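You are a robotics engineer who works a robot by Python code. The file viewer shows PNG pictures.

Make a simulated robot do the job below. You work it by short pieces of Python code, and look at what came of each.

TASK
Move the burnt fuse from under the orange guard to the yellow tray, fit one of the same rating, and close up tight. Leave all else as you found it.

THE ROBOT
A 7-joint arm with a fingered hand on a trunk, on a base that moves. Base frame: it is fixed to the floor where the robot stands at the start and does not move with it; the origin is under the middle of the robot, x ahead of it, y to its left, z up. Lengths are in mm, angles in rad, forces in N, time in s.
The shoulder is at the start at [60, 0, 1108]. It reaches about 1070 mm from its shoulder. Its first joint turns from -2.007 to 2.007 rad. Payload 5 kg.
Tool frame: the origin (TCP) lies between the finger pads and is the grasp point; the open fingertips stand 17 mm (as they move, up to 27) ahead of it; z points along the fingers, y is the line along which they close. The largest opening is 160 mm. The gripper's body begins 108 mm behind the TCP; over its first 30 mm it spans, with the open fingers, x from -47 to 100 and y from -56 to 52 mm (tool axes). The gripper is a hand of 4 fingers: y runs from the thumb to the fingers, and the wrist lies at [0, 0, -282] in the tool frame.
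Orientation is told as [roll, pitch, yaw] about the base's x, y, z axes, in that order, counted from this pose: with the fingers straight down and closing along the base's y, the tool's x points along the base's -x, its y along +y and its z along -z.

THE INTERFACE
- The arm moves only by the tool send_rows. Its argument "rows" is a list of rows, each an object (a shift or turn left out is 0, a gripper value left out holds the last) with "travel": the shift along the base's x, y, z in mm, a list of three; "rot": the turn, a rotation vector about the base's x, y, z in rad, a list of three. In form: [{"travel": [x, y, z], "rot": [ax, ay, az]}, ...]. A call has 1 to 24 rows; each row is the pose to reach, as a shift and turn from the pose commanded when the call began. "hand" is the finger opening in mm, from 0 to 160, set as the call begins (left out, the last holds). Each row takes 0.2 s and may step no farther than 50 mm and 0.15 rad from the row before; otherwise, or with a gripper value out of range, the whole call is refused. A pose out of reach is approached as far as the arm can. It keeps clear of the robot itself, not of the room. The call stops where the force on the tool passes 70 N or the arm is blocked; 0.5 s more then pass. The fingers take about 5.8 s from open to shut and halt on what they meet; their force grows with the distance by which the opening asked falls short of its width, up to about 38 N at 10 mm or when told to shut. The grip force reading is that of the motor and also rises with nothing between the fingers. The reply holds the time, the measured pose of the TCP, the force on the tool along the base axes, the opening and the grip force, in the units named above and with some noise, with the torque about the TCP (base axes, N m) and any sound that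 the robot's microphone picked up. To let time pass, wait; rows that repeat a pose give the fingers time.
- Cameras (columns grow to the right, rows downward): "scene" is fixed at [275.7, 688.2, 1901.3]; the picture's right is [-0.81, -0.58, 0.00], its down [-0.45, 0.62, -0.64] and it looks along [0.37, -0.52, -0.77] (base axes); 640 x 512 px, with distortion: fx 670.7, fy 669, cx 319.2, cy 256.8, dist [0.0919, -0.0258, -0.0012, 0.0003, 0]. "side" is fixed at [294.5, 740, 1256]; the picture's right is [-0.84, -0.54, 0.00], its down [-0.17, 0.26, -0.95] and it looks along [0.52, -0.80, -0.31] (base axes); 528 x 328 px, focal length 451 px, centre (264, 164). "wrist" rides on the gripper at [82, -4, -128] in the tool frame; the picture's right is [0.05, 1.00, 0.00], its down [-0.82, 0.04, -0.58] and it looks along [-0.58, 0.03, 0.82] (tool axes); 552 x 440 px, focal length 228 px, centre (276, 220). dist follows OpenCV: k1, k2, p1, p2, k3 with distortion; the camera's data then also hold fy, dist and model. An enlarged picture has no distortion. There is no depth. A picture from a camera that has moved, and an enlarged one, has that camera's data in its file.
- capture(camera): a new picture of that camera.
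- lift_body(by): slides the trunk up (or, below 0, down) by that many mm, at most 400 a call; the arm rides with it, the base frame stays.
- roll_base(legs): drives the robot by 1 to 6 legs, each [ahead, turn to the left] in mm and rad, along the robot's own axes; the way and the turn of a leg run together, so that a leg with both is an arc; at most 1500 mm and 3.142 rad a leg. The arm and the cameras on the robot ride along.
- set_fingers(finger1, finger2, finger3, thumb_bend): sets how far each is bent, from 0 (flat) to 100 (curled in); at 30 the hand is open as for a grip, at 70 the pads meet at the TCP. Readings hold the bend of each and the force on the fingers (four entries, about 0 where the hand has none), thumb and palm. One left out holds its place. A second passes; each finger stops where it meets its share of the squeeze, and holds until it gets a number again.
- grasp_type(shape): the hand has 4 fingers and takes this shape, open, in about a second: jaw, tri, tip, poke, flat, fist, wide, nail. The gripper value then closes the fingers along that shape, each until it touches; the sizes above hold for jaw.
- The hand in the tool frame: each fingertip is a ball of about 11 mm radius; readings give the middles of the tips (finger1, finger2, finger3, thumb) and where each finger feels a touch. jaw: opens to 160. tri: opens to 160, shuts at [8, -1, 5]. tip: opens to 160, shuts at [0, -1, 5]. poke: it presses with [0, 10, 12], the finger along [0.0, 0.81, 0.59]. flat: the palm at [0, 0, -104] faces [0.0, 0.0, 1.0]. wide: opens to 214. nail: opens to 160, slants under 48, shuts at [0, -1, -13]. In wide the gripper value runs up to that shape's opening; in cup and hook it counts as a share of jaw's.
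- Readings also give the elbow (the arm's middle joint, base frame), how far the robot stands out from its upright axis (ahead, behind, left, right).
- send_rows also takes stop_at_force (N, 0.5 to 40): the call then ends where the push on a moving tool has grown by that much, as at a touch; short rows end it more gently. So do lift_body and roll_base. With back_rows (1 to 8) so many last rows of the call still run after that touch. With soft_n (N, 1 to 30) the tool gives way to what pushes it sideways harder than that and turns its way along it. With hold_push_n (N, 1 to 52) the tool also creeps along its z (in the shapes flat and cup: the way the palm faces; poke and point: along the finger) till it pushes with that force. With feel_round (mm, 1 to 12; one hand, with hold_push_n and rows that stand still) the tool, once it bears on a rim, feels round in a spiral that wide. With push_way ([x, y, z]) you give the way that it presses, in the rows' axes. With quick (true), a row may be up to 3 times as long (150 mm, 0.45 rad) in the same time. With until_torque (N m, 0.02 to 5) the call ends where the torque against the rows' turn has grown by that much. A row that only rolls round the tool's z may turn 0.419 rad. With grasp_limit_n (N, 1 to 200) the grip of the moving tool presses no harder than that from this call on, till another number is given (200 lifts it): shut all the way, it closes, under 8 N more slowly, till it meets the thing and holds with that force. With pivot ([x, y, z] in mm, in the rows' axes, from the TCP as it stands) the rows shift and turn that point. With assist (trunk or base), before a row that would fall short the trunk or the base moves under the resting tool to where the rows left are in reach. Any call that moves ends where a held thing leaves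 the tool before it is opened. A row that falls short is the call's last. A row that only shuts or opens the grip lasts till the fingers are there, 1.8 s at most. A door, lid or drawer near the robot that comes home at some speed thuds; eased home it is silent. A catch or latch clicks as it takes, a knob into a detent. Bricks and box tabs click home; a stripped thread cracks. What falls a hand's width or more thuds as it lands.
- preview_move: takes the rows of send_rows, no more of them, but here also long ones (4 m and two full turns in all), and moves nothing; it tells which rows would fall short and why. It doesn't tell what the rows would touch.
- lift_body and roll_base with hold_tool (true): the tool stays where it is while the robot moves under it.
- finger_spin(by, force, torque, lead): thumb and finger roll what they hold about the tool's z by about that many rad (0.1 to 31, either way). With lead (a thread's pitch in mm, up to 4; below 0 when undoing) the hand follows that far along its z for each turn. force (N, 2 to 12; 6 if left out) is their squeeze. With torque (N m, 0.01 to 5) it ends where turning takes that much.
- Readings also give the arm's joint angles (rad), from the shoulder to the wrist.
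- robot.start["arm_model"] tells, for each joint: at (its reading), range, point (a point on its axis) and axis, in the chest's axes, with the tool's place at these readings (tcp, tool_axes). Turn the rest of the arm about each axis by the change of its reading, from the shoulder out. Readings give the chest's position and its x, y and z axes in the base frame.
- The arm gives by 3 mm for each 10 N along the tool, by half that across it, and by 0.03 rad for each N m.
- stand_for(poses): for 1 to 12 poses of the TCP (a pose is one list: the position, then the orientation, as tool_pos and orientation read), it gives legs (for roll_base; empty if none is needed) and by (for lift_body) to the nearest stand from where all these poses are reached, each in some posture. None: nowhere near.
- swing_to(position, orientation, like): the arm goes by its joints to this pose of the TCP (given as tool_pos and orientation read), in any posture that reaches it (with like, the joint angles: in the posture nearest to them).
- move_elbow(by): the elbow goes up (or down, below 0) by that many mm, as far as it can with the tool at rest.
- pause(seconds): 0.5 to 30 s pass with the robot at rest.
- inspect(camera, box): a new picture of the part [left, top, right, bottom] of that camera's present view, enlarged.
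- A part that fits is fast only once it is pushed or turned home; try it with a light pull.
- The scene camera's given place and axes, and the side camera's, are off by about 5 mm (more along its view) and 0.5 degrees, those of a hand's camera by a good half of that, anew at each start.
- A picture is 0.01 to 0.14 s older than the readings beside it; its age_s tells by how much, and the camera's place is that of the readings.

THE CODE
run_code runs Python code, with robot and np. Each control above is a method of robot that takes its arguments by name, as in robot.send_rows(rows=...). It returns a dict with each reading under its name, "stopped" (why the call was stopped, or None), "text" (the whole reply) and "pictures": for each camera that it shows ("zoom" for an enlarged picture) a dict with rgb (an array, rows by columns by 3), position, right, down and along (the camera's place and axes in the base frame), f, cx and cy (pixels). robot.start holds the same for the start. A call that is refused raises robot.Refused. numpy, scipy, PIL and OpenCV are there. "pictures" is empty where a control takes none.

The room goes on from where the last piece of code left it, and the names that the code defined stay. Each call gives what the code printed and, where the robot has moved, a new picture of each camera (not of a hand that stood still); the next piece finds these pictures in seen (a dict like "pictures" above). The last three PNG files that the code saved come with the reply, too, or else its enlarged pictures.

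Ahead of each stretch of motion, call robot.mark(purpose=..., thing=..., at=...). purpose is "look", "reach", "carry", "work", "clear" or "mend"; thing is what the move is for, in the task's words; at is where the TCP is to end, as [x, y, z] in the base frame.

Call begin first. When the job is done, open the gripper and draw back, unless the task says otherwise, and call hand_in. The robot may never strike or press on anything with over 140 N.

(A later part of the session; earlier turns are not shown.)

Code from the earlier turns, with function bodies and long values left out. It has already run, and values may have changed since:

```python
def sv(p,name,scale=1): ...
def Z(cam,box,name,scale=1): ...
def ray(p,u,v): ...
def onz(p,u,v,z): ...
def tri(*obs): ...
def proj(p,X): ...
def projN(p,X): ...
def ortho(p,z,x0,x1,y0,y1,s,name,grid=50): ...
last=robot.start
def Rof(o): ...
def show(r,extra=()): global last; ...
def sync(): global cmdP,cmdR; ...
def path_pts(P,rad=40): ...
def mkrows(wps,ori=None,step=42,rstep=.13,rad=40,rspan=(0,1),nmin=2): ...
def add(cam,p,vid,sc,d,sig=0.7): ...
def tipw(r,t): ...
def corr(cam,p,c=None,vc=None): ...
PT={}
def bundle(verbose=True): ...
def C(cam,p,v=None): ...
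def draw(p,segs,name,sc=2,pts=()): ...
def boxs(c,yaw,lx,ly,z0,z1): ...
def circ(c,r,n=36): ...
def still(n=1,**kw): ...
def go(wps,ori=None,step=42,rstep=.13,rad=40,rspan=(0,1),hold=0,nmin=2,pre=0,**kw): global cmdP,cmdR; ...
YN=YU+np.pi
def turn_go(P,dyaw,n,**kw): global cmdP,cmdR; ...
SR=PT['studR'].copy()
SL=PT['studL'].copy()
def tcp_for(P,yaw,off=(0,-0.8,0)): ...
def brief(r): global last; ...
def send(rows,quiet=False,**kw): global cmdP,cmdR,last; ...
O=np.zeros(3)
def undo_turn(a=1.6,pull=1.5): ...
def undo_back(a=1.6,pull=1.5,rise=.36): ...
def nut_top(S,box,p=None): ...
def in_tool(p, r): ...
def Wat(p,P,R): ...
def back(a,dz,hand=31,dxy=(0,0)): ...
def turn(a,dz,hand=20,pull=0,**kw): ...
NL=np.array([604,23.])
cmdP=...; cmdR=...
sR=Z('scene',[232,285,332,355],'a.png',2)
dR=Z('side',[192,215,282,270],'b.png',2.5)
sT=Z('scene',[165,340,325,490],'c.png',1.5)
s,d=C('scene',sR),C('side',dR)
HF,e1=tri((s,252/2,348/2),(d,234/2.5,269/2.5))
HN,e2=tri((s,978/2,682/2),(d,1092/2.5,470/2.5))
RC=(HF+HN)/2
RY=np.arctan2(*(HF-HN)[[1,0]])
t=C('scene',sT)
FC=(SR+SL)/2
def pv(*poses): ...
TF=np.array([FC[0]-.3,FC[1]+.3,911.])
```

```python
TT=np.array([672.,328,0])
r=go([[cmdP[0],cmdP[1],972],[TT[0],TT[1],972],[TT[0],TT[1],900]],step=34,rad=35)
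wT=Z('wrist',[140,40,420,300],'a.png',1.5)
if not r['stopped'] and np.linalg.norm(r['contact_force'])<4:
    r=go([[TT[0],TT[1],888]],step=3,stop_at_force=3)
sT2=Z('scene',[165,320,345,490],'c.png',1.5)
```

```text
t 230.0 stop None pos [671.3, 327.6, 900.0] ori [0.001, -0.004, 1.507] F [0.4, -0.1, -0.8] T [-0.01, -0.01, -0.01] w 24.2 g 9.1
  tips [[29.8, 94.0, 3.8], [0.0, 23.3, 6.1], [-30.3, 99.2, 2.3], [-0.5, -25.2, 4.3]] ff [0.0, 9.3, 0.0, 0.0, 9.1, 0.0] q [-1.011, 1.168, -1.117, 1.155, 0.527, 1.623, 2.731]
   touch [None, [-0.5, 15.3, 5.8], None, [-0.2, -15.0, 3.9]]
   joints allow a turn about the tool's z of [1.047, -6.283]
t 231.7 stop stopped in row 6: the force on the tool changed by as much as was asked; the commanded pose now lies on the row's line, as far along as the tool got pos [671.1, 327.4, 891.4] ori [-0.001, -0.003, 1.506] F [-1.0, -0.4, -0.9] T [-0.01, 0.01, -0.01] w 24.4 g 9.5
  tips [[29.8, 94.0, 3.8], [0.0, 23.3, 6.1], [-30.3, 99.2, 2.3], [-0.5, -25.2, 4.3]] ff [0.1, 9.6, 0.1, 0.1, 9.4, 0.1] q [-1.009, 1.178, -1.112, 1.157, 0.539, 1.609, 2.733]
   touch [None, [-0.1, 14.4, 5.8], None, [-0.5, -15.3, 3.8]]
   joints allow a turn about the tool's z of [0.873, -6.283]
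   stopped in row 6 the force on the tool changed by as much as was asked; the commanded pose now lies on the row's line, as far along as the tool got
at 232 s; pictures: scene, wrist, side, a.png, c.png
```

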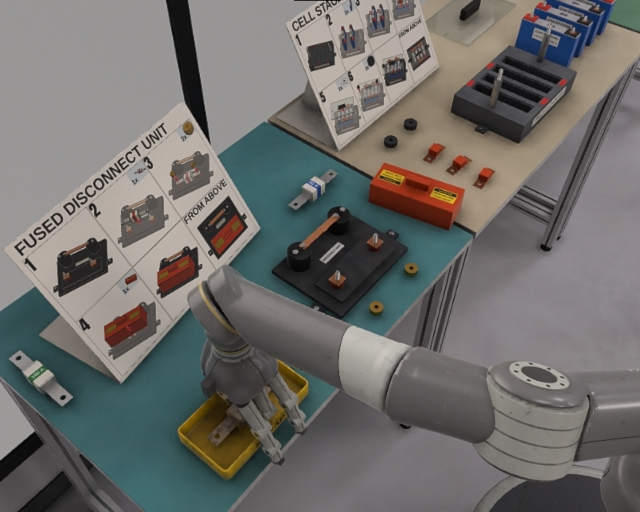

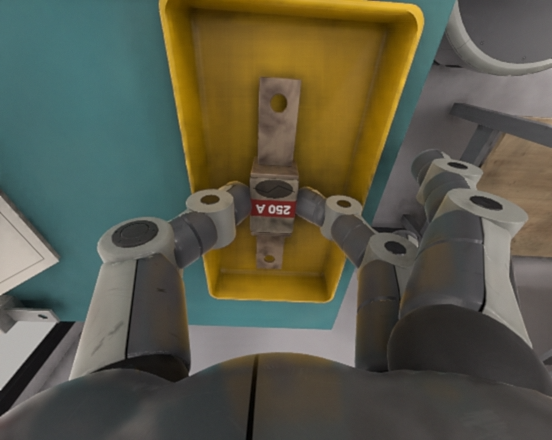

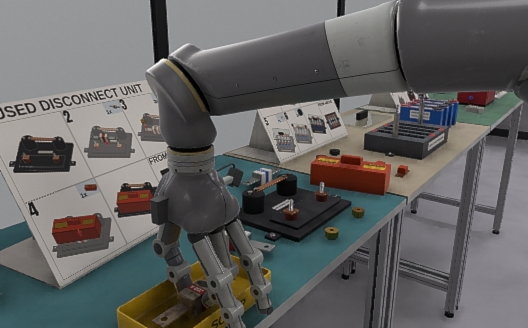

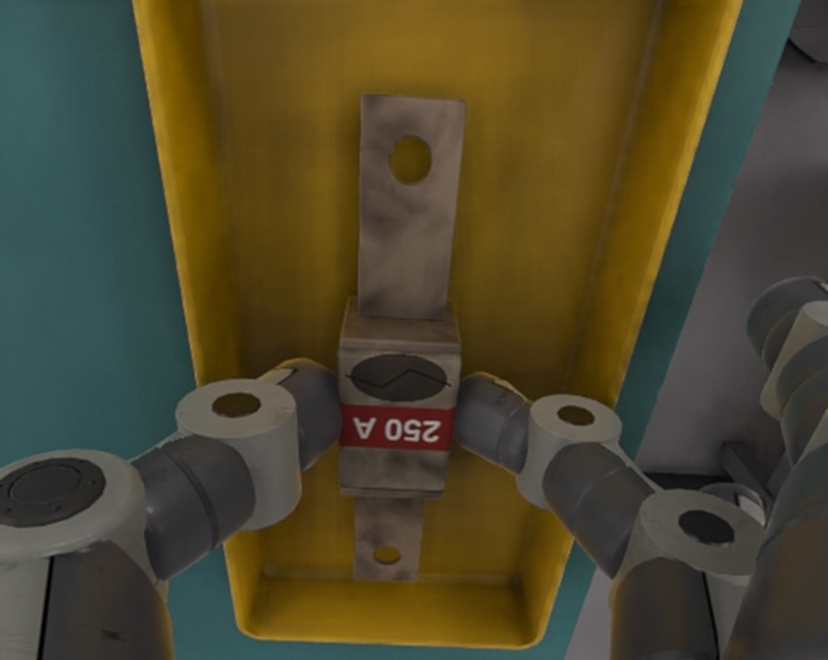

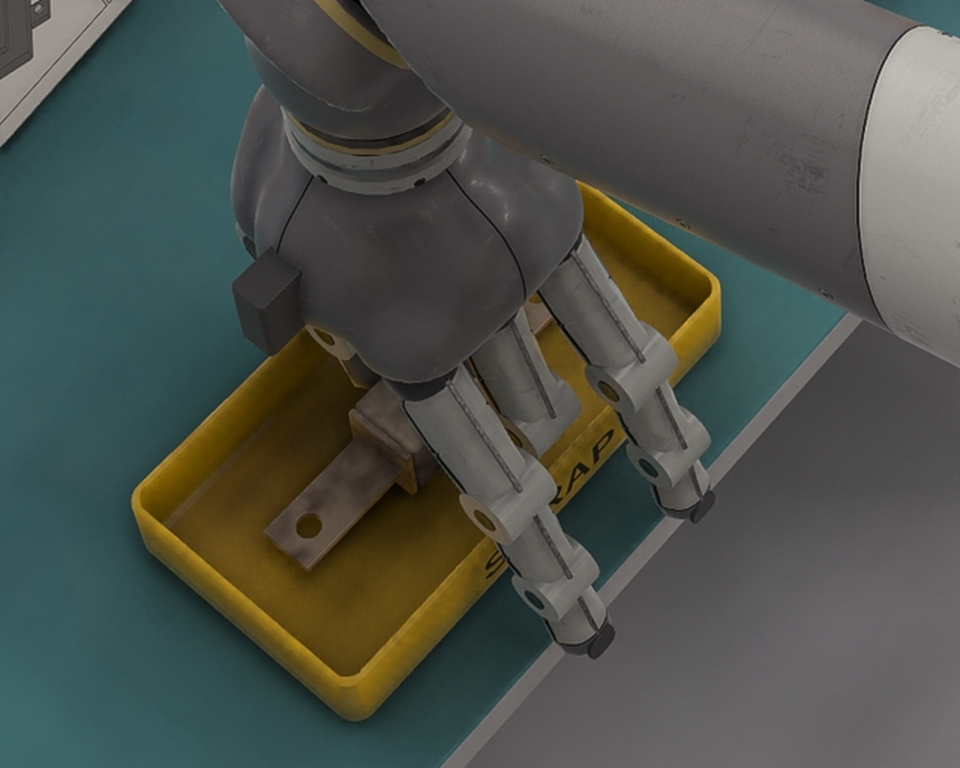

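```python
sS=Z('scene',[305,215,405,310],'s1.png',2);dS=Z('side',[265,172,355,232],'s2.png',2.5);sG=Z('scene',[355,145,480,245],'s3.png',2)
cmdP=np.array([TT[0],TT[1],891.4]);cmdR=Rof([0,0,YN])
robot.mark(purpose='clear',thing='burnt fuse',at=[676,315,965])
r=go([[TT[0],TT[1],945],[676,315,965]],pre=1,hand=36,step=24,rad=15)
YR=np.pi+RY
TR=tcp_for([RC[0],RC[1],888],YR,(0,-.3,0));print(TR)
robot.mark(purpose='reach',thing='250 A spare fuse',at=TR.tolist())
show(robot.grasp_type(shape='jaw'))
r=go([[TR[0],TR[1],965],[TR[0],TR[1],935]],[0,0,YR],hand=44,nmin=21,rad=25,rspan=(0,.9))
wU=Z('wrist',[140,65,420,289],'a.png',2.5)
```

```text
t 233.9 stop None pos [675.4, 314.6, 965.5] ori [-0.003, -0.006, 1.507] F [-0.3, -0.4, -0.1] T [0.0, -0.02, 0.01] w 34.7 g 0.0
  tips [[29.6, 124.8, -14.7], [-0.2, 27.4, 7.0], [-30.0, 124.6, -13.9], [0.1, -30.9, 4.0]] ff [0.0, 0.0, 0.1, 0.1, 0.0, 0.1] q [-0.986, 1.084, -1.136, 1.115, 0.415, 1.733, 2.693]
   joints allow a turn about the tool's z of [1.047, -6.283]
[733.236 151.352 888.   ]
t 234.8 stop None pos [675.6, 314.6, 965.0] ori [-0.001, -0.004, 1.507] F [-0.5, 1.2, 0.6] T [0.0, -0.02, 0.0] w 159.8 g 0.0
  tips [[29.9, 92.7, 5.9], [-0.5, 88.2, 7.1], [-29.9, 92.0, 6.0], [0.2, -89.9, 6.7]] ff [0.0, 0.0, 0.0, 0.1, 0.0, 0.0] q [-0.986, 1.086, -1.136, 1.114, 0.415, 1.733, 2.695]
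t 239.4 stop None pos [733.7, 151.6, 935.1] ori [-0.004, -0.008, -3.023] F [-0.6, -0.9, -0.2] T [0.03, -0.01, 0.03] w 43.9 g 0.0
  tips [[30.2, 32.9, 6.7], [-0.2, 31.5, 6.3], [-30.2, 33.7, 6.0], [-0.7, -35.8, 4.1]] ff [0.1, 0.1, 0.0, 0.0, 0.1, 0.0] q [-0.572, 0.941, -0.684, 1.136, 0.143, 1.485, 0.942]
   joints allow a turn about the tool's z of [2.967, -4.538]
at 239 s; pictures: scene, wrist, side, s2.png, s3.png, a.png
```

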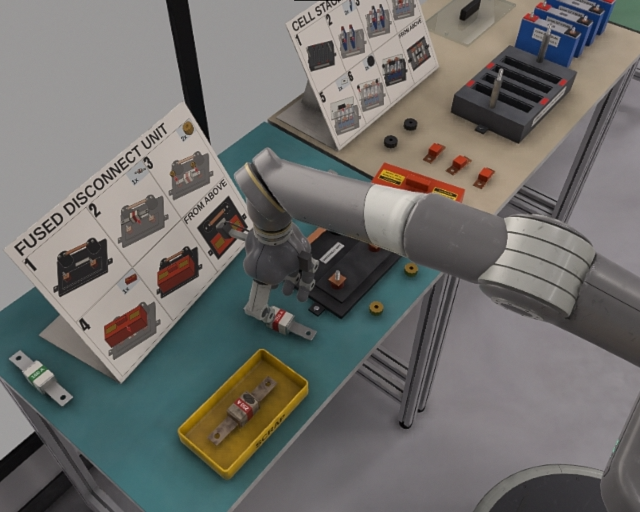

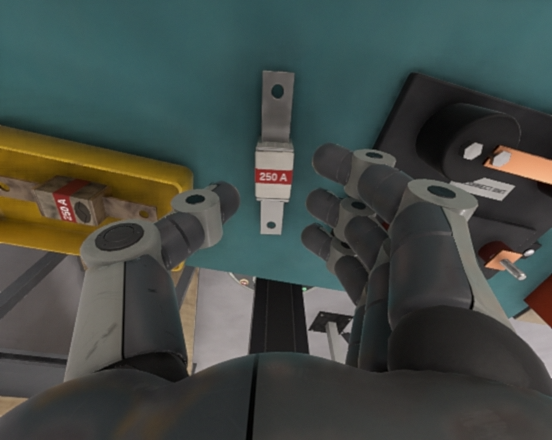

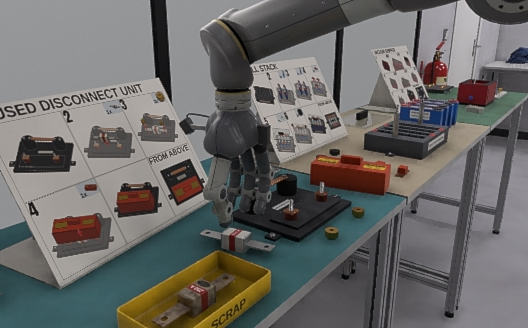

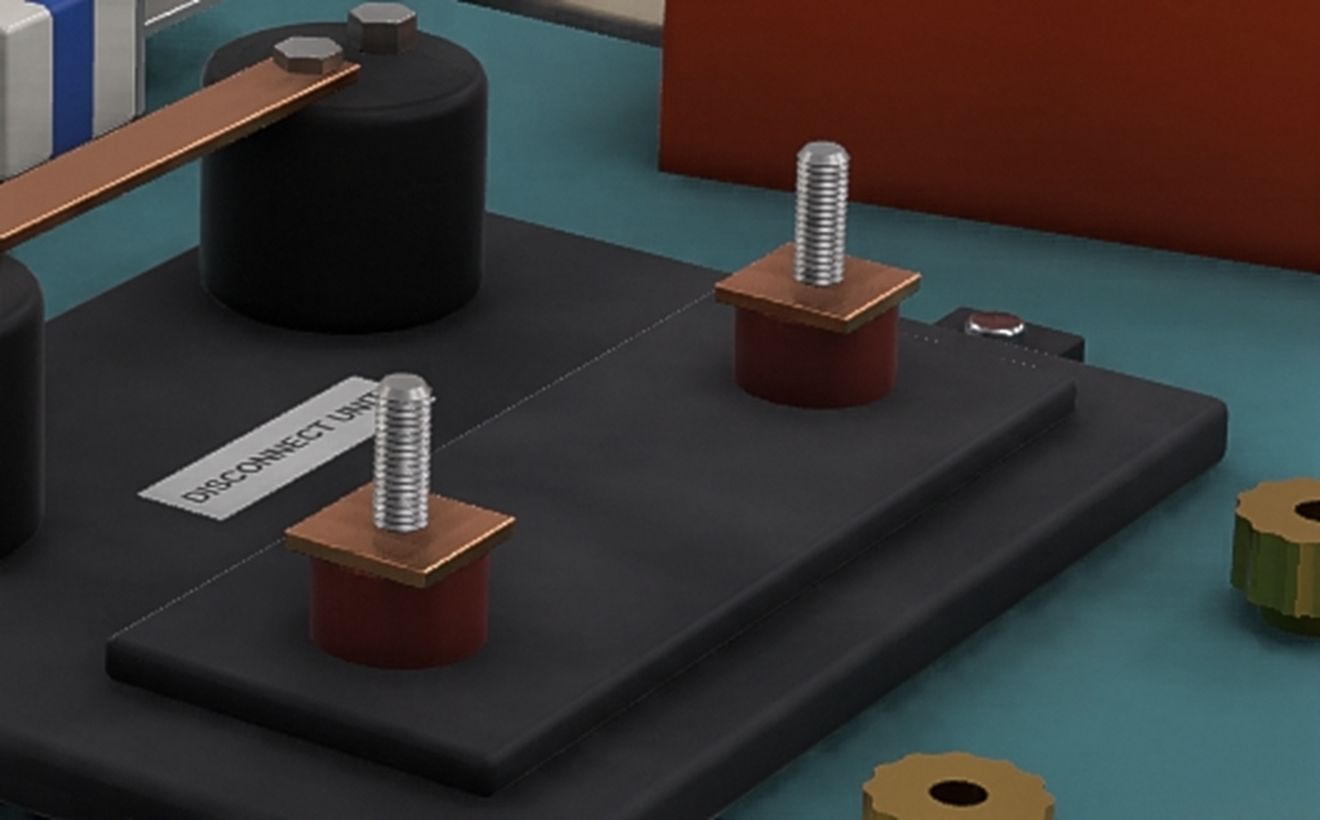

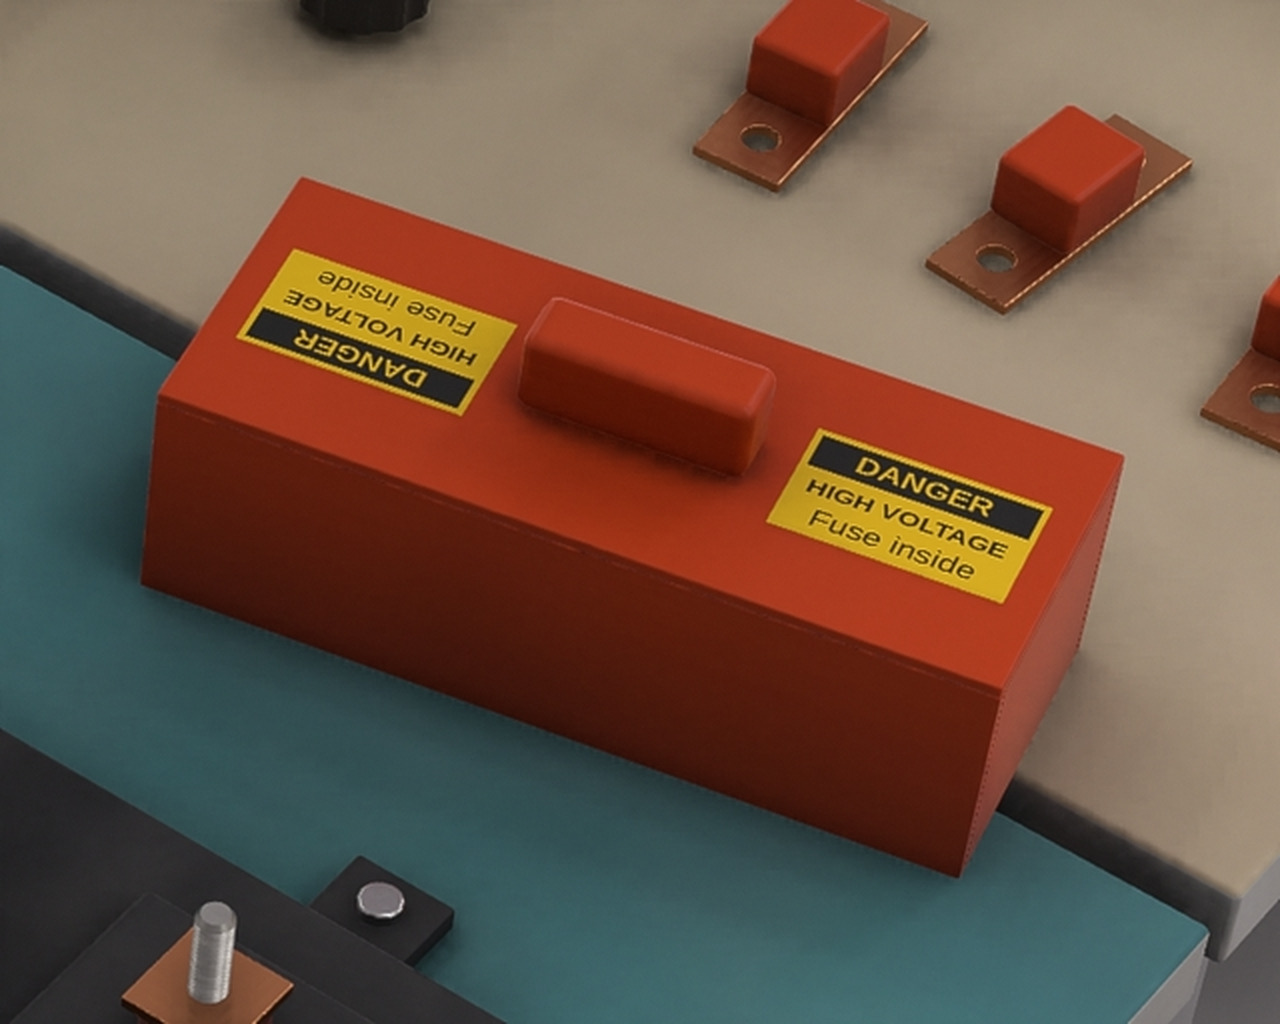

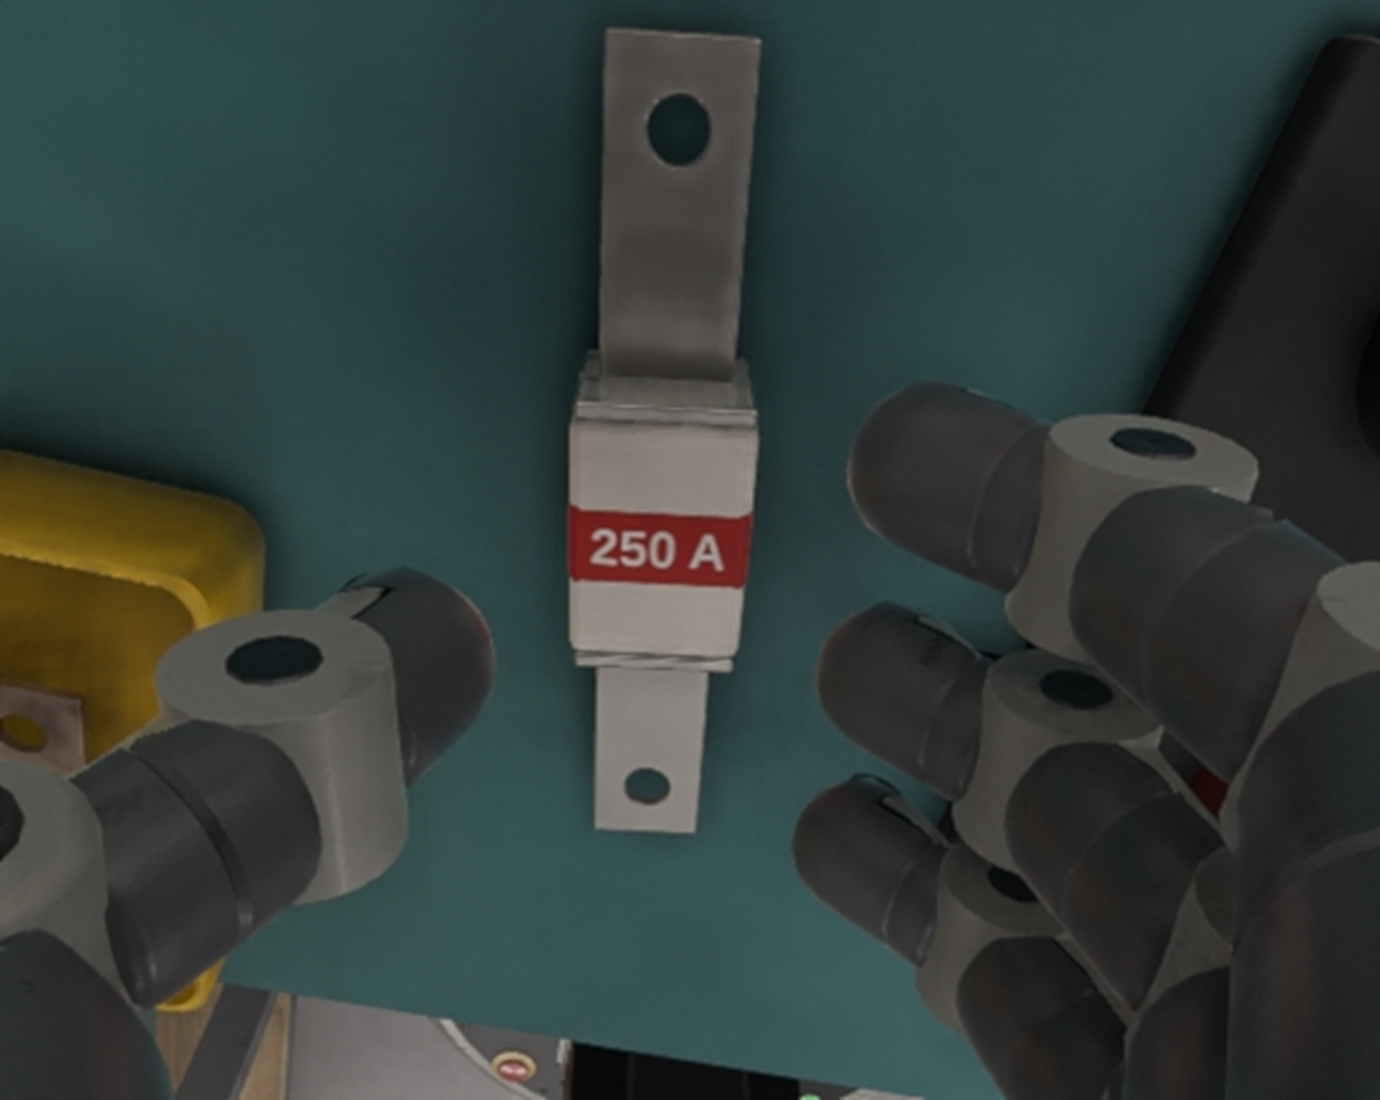

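```python
for w in (Wat(wU,cmdP,cmdR),C('wrist',wU)):
    a=onz(w,679/2.5,130/2.5,877.6);b=onz(w,647/2.5,786/2.5,877.6);print(a,b,(a+b)/2,np.arctan2(*(a-b)[[1,0]]),np.linalg.norm(a-b))
w=Wat(wU,cmdP,cmdR);a=onz(w,679/2.5,130/2.5,877.6);b=onz(w,647/2.5,786/2.5,877.6)
c=((a+b)/2*.65+RC*.35)
assert np.linalg.norm(c-RC)<3
TR=tcp_for([c[0],c[1],888],YR,(0,-.3,0));print(TR)
r=go([TR+[0,0,22],TR],step=17,hand=38)
wV=Z('wrist',[140,65,420,289],'b.png',2)
r=send([(O,0)],hand=22);print(r['fingertips'],r['finger forces'])
wV2=Z('wrist',[140,65,420,289],'a.png',2.5)
```

```text
[793.401 158.861 877.6  ] [674.847 144.53  877.6  ] [734.124 151.695 877.6  ] 0.12030486351067855 119.41686809827665
[793.584 158.569 877.6  ] [673.897 144.04  877.6  ] [733.74  151.304 877.6  ] 0.12079862817122687 120.56552362173564
[733.836 151.382 888.   ]
t 240.6 stop None pos [732.8, 148.5, 887.9] ori [-0.004, -0.008, -3.023] F [-0.2, 0.5, 1.1] T [-0.03, -0.02, 0.05] w 38.8 g 0.0
  tips [[29.8, 28.5, 5.8], [0.0, 28.9, 6.7], [-30.4, 29.3, 6.1], [-0.6, -31.4, 3.8]] ff [0.1, 0.0, 0.0, 0.0, 0.0, 0.0] q [-0.567, 0.99, -0.66, 1.173, 0.202, 1.384, 0.963]
   joints allow a turn about the tool's z of [2.967, -4.538]
t 241.8 stop None pos [733.7, 149.6, 888.0] ori [-0.004, -0.008, -3.023] F [-0.09, 0.31, -0.22] T [-0.01, 0.01, -0.05] w 27.7 g 21.4 touch [[23.4, 15.6, 5.3], [0.1, 15.9, 5.3], [-24.0, 15.7, 4.1], [0.4, -12.7, 2.1]] 
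[[29.8, 20.8, 5.0], [-0.4, 24.7, 6.1], [-29.5, 22.3, 4.5], [0.0, -22.7, 3.5]] [4.4, 6.5, 5.1, 0.0, 16.6, 0.0]
at 242 s; pictures: scene, wrist, side, b.png, a.png
```

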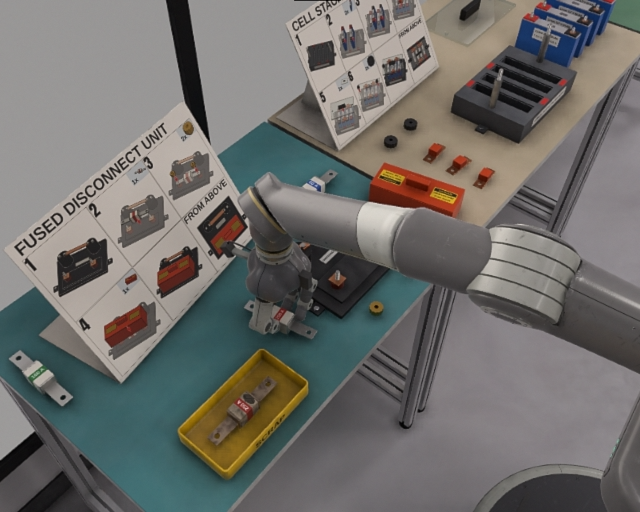

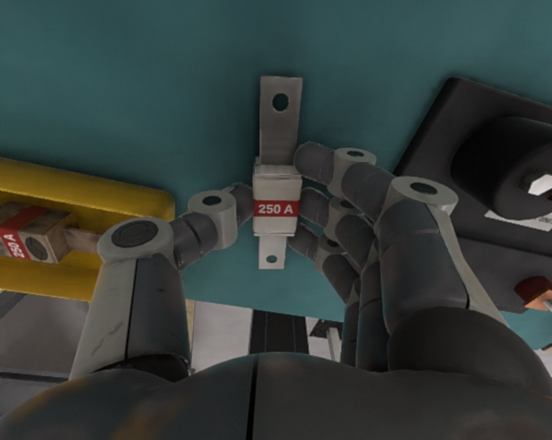

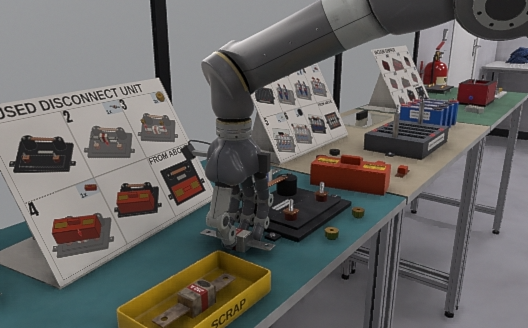

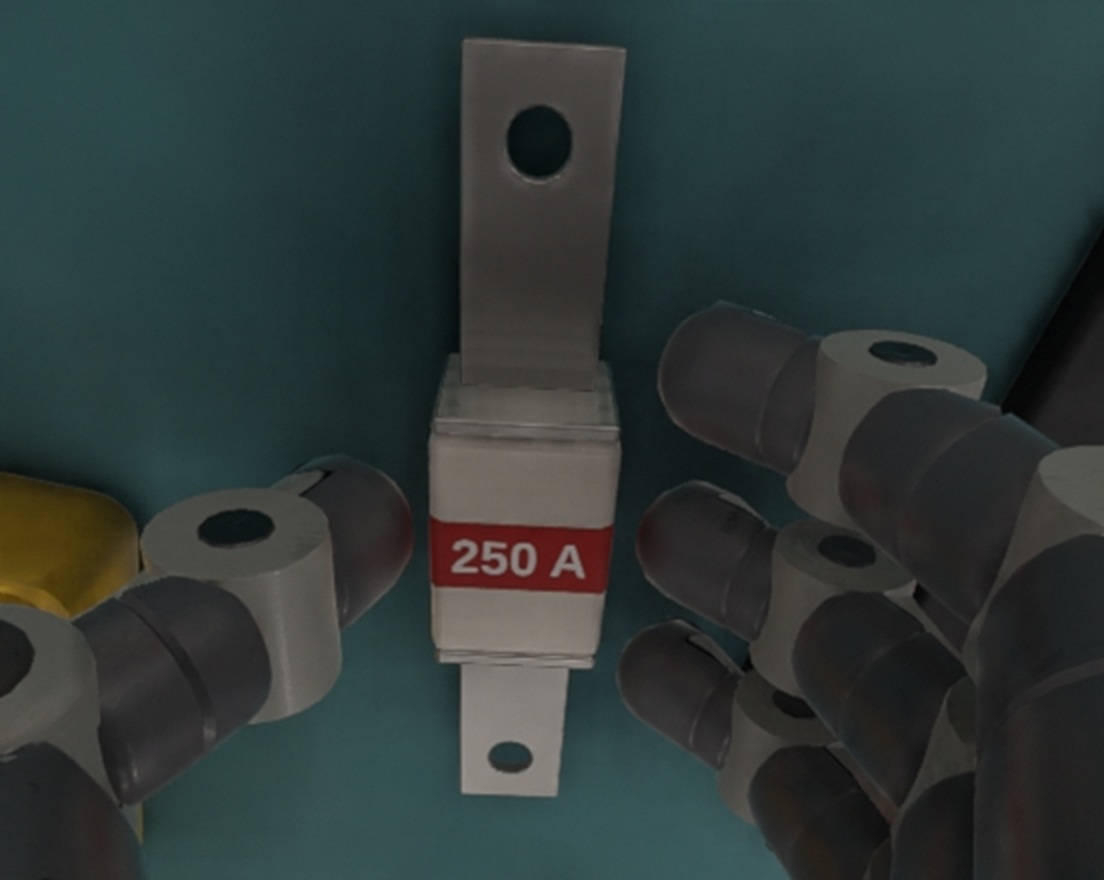

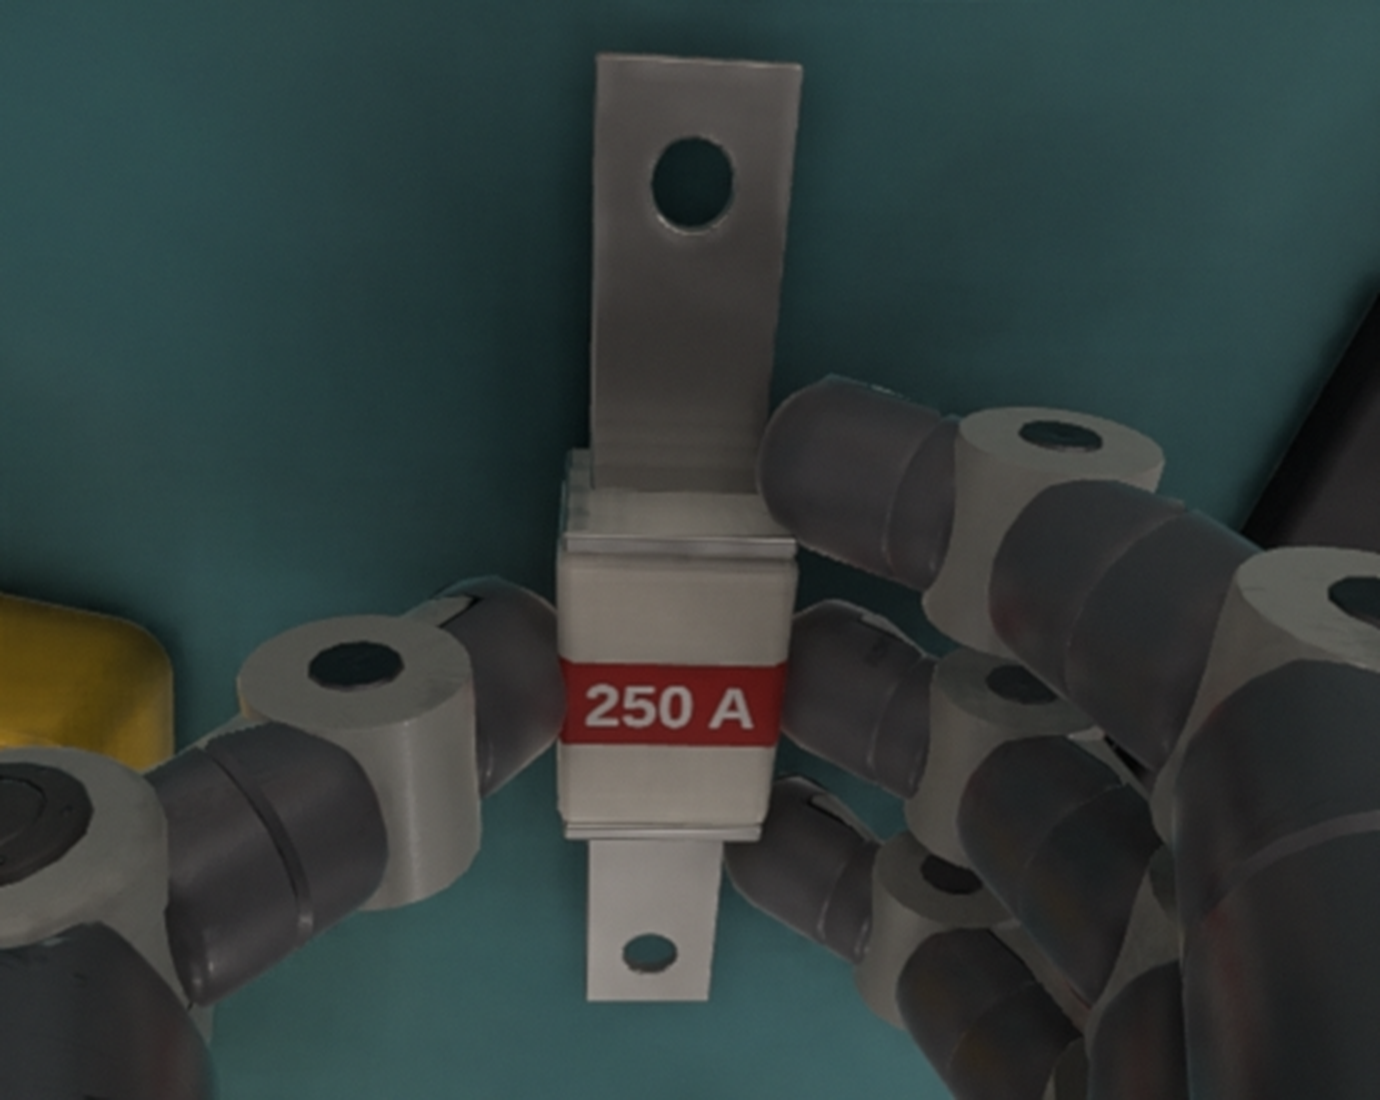

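```python
TP=tcp_for([FC[0],FC[1],938],YN,(0,1.3,0));print(TP)
robot.mark(purpose='carry',thing='250 A spare fuse',at=[TP[0],TP[1],910])
r=go([[cmdP[0],cmdP[1],972],[TP[0],TP[1],972],TP],[0,0,YN],step=24,rstep=.148,rad=30,rspan=(.17,.86)) if False else None
rows=mkrows([[cmdP[0],cmdP[1],972],[TP[0],TP[1],972],TP],[0,0,YN],24,.148,30,(.17,.86))
print(len(rows),np.abs(np.diff([0]+[q['rot'][2] for q in rows])).max())
r=go([[cmdP[0],cmdP[1],972],[TP[0],TP[1],972],TP],[0,0,YN],step=24,rstep=.148,rad=30,rspan=(.17,.86))
wX=Z('wrist',[140,65,420,289],'a.png',2.5)
dX=Z('side',[265,162,355,222],'b.png',2.5)
sX=Z('scene',[305,205,405,300],'c.png',2)
```

```text
[690.554 -37.31  938.   ]
19 0.14495553340745682
t 246.2 stop None pos [691.2, -37.7, 938.7] ori [0.002, 0.002, 1.506] F [-0.1, -0.4, -1.2] T [0.01, 0.01, -0.03] w 26.0 g 14.6
  tips [[29.5, 22.1, 5.7], [-0.4, 24.7, 6.1], [-29.7, 22.3, 6.0], [0.1, -23.6, 3.1]] ff [3.8, 5.3, 4.0, 0.0, 12.3, 0.1] q [-0.59, 0.99, -1.126, 1.426, 0.452, 1.534, 2.152]
   touch [[24.3, 16.3, 5.3], [-0.2, 16.2, 6.6], [-23.7, 16.3, 4.5], [0.3, -14.4, 4.5]]
   joints allow a turn about the tool's z of [1.745, -6.109]
at 246 s; pictures: scene, wrist, side, a.png, b.png, c.png
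```

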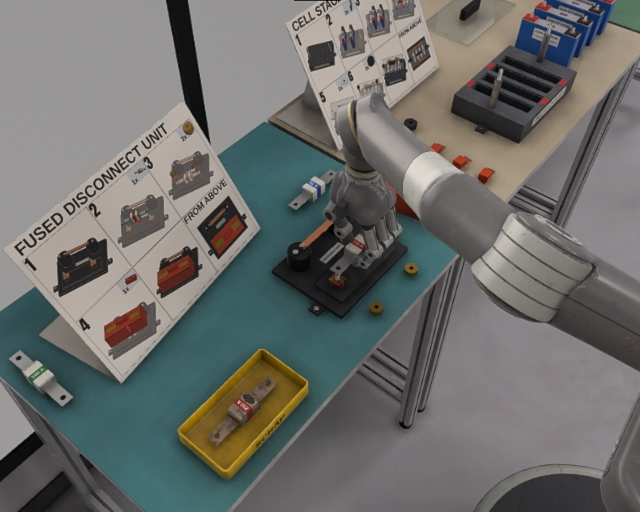

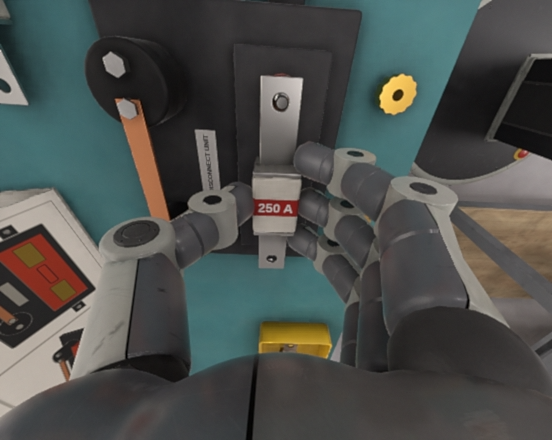

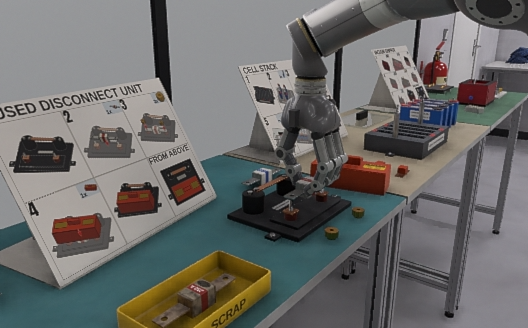

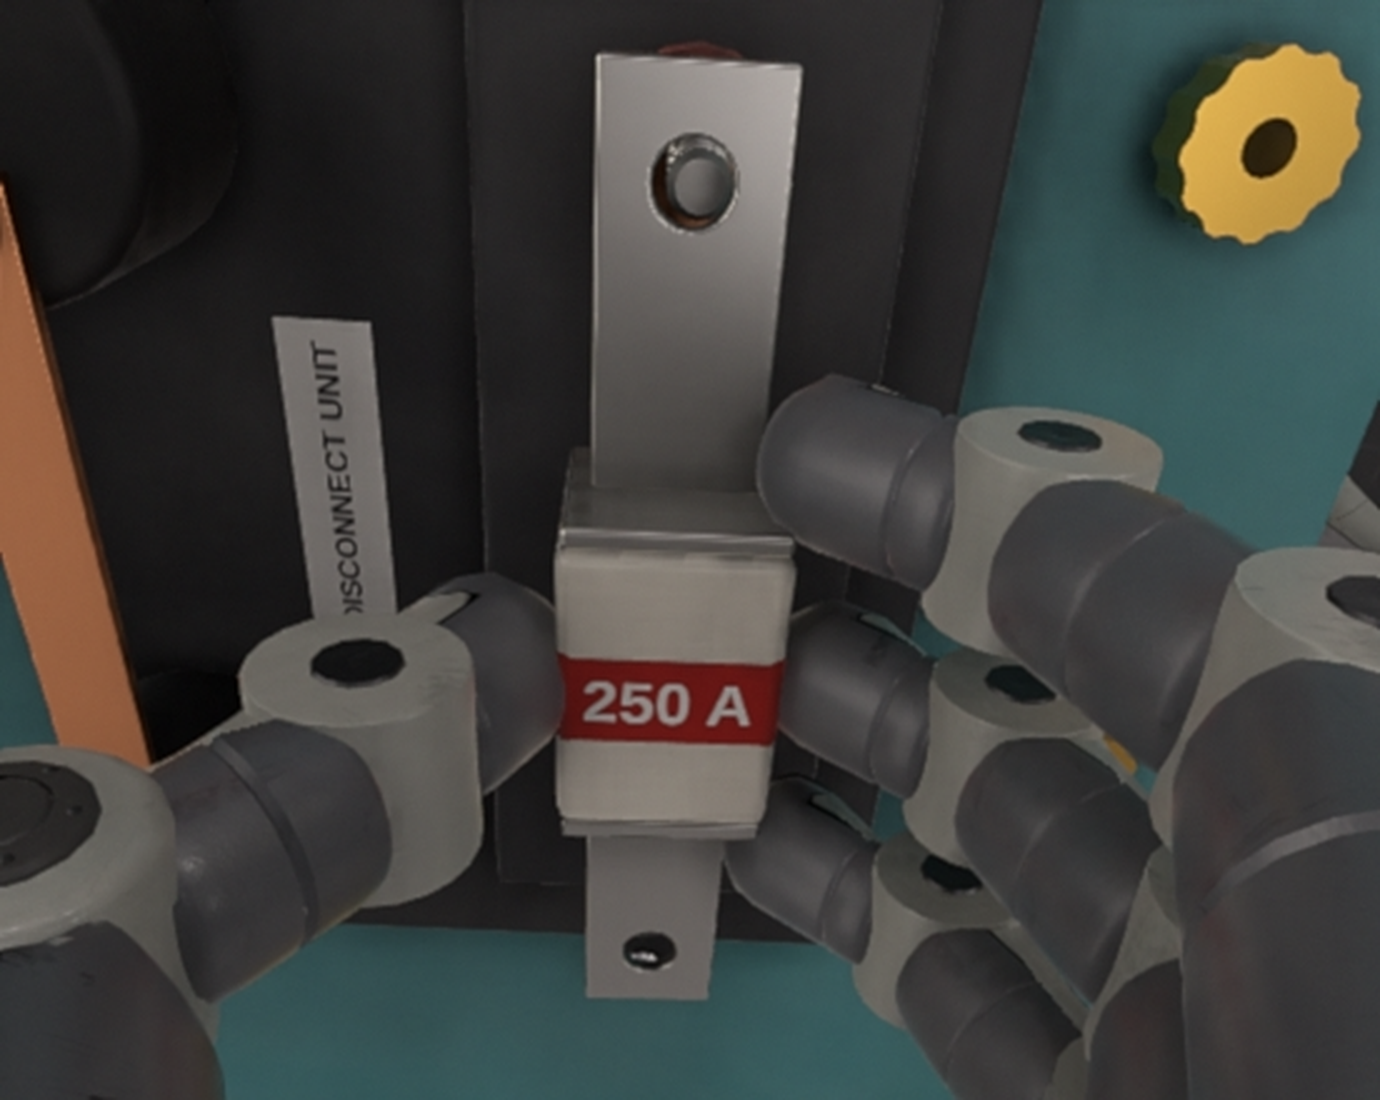

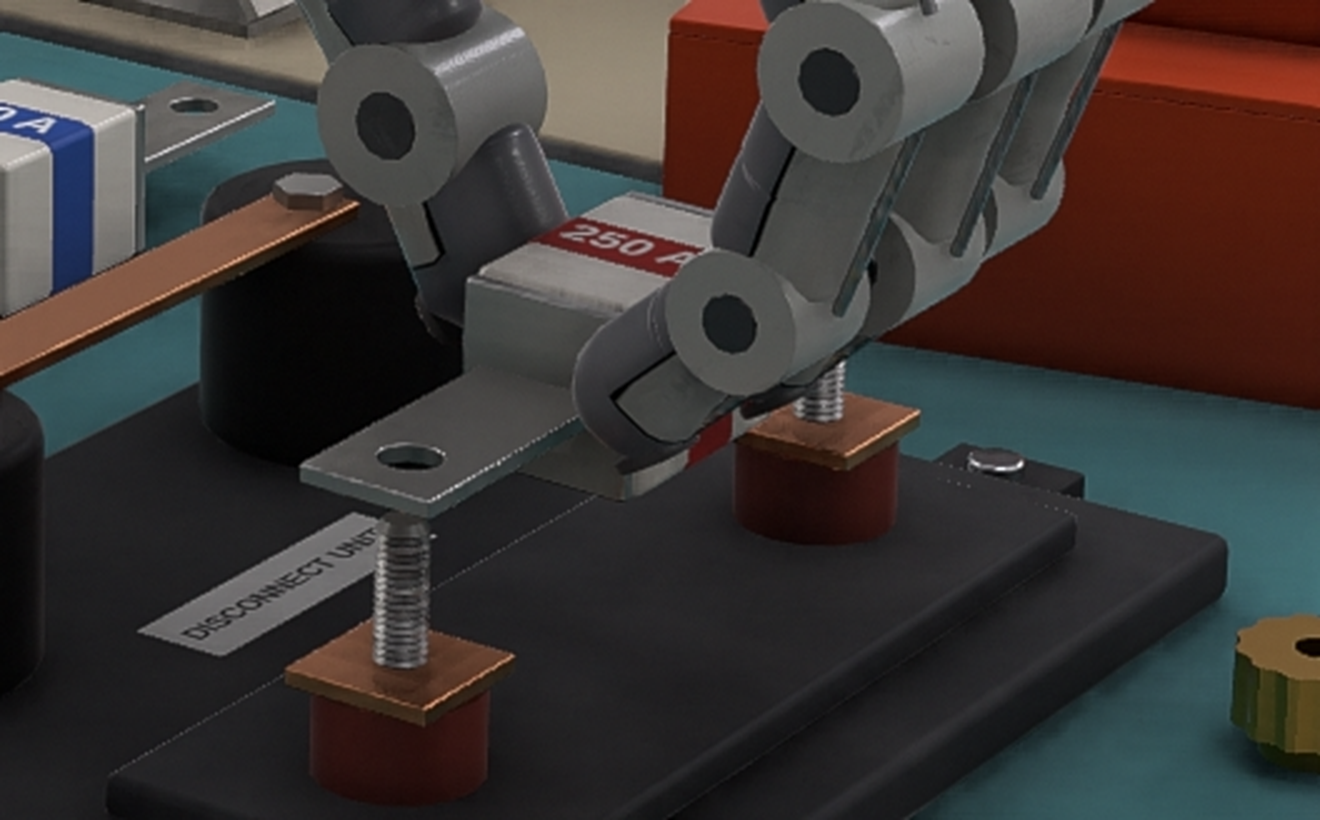

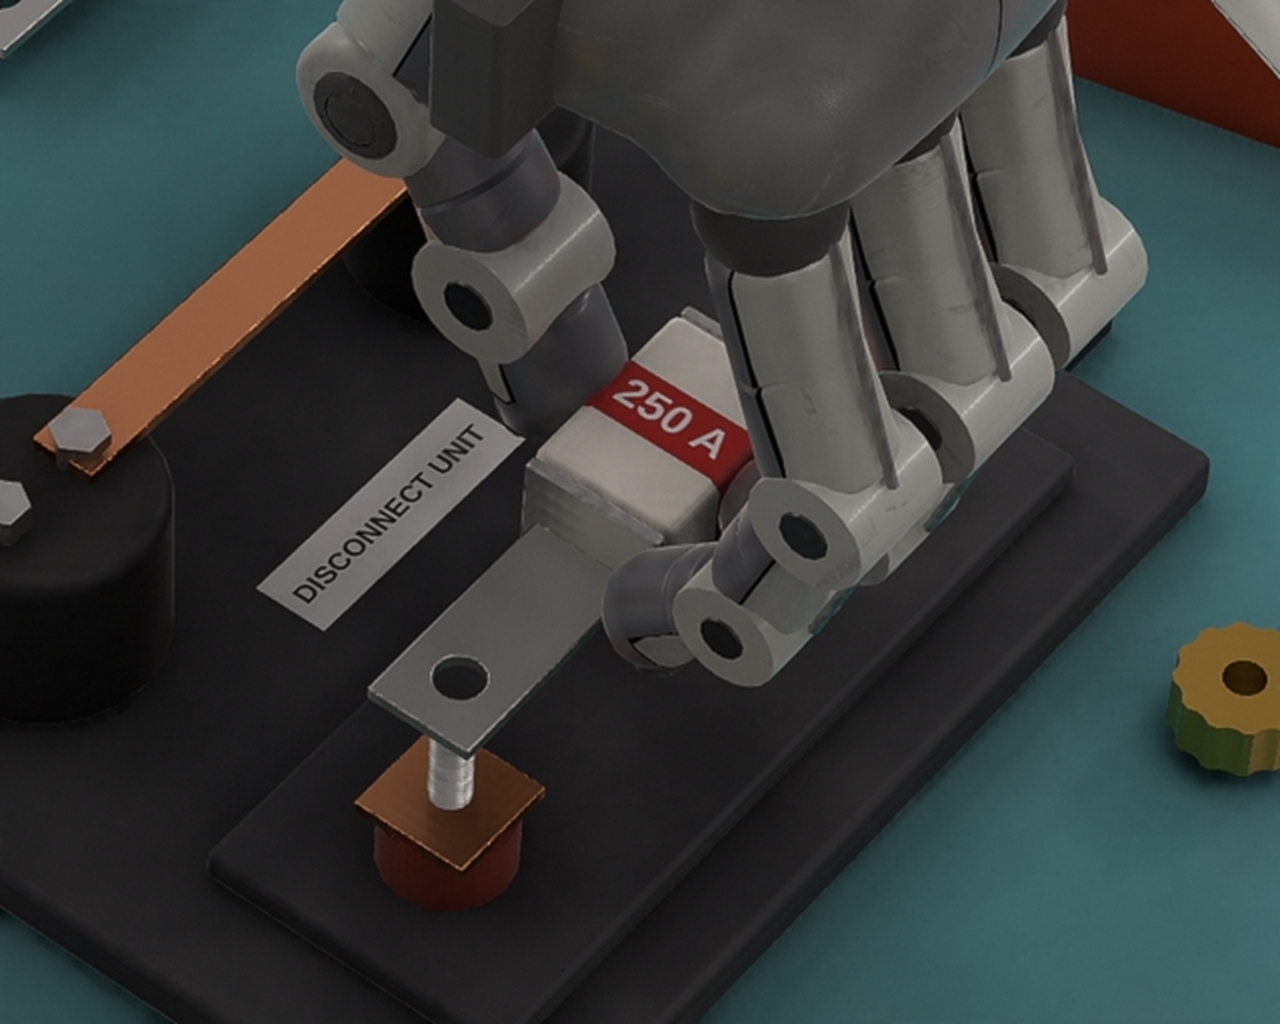

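```python
hL,e=tri((C('scene',sX),460/2,678/2),(C('side',dX),411/2.5,456/2.5));print('holeL',hL,e,'stud',SL,hL-SL)
w=Wat(wX,cmdP,cmdR);zb=hL[2]
hR=onz(w,694/2.5,183/2.5,zb);sR_=onz(w,700/2.5,184/2.5,918.6);print('R',hR,sR_,hR-sR_)
hL2=onz(w,650/2.5,951/2.5,zb);print(hL2,np.linalg.norm(hL2-hR),np.arctan2(-(hL2-hR)[0],(hL2-hR)[1]),np.arctan2(-(SL-SR)[0],(SL-SR)[1]))
print(onz(w,272/2.5,317/2.5,873),PT['pl4'])
```

```text
holeL [693.1  21.9 928.2] [0.0, 0.0] stud [693.469  22.829 918.621] [-0.369 -0.929  9.579]
R [685.46  -97.686 928.2  ] [684.591 -96.194 918.6  ] [ 0.869 -1.493  9.6  ]
[693.225  21.463 928.2  ] 119.40187665248364 -0.06508192131673755 -0.07002641480412067
[754.573 -70.768 873.   ] [755.088 -71.98  873.028]
at 246 s; pictures: none, as the robot has not moved
```

```python
d=np.array([-.25,1.15,0]);a=-.008
rows=[(d+[0,0,-z],a) for z in (2,4,6.5,9,12,16,20,24,27,29,31)]
P0=cmdP.copy()
r=send(rows,stop_at_force=5)
wY=Z('wrist',[140,65,420,289],'a.png',2)
dY=Z('side',[265,162,355,222],'b.png',2.5)
```

```text
t 249.1 stop stopped in row 11: the force on the tool changed by as much as was asked; the commanded pose now lies on the row's line, as far along as the tool got pos [689.7, -36.8, 910.9] ori [-0.005, -0.005, 1.499] F [-0.6, 0.2, 0.1] T [-0.02, 0.01, 0.01] w 26.1 g 15.8 touch [[24.5, 14.7, 4.9], [-0.1, 15.8, 5.8], [-23.7, 16.1, 4.2], [0.2, -14.4, 3.7]]
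at 249 s; pictures: scene, wrist, side, a.png, b.png
```

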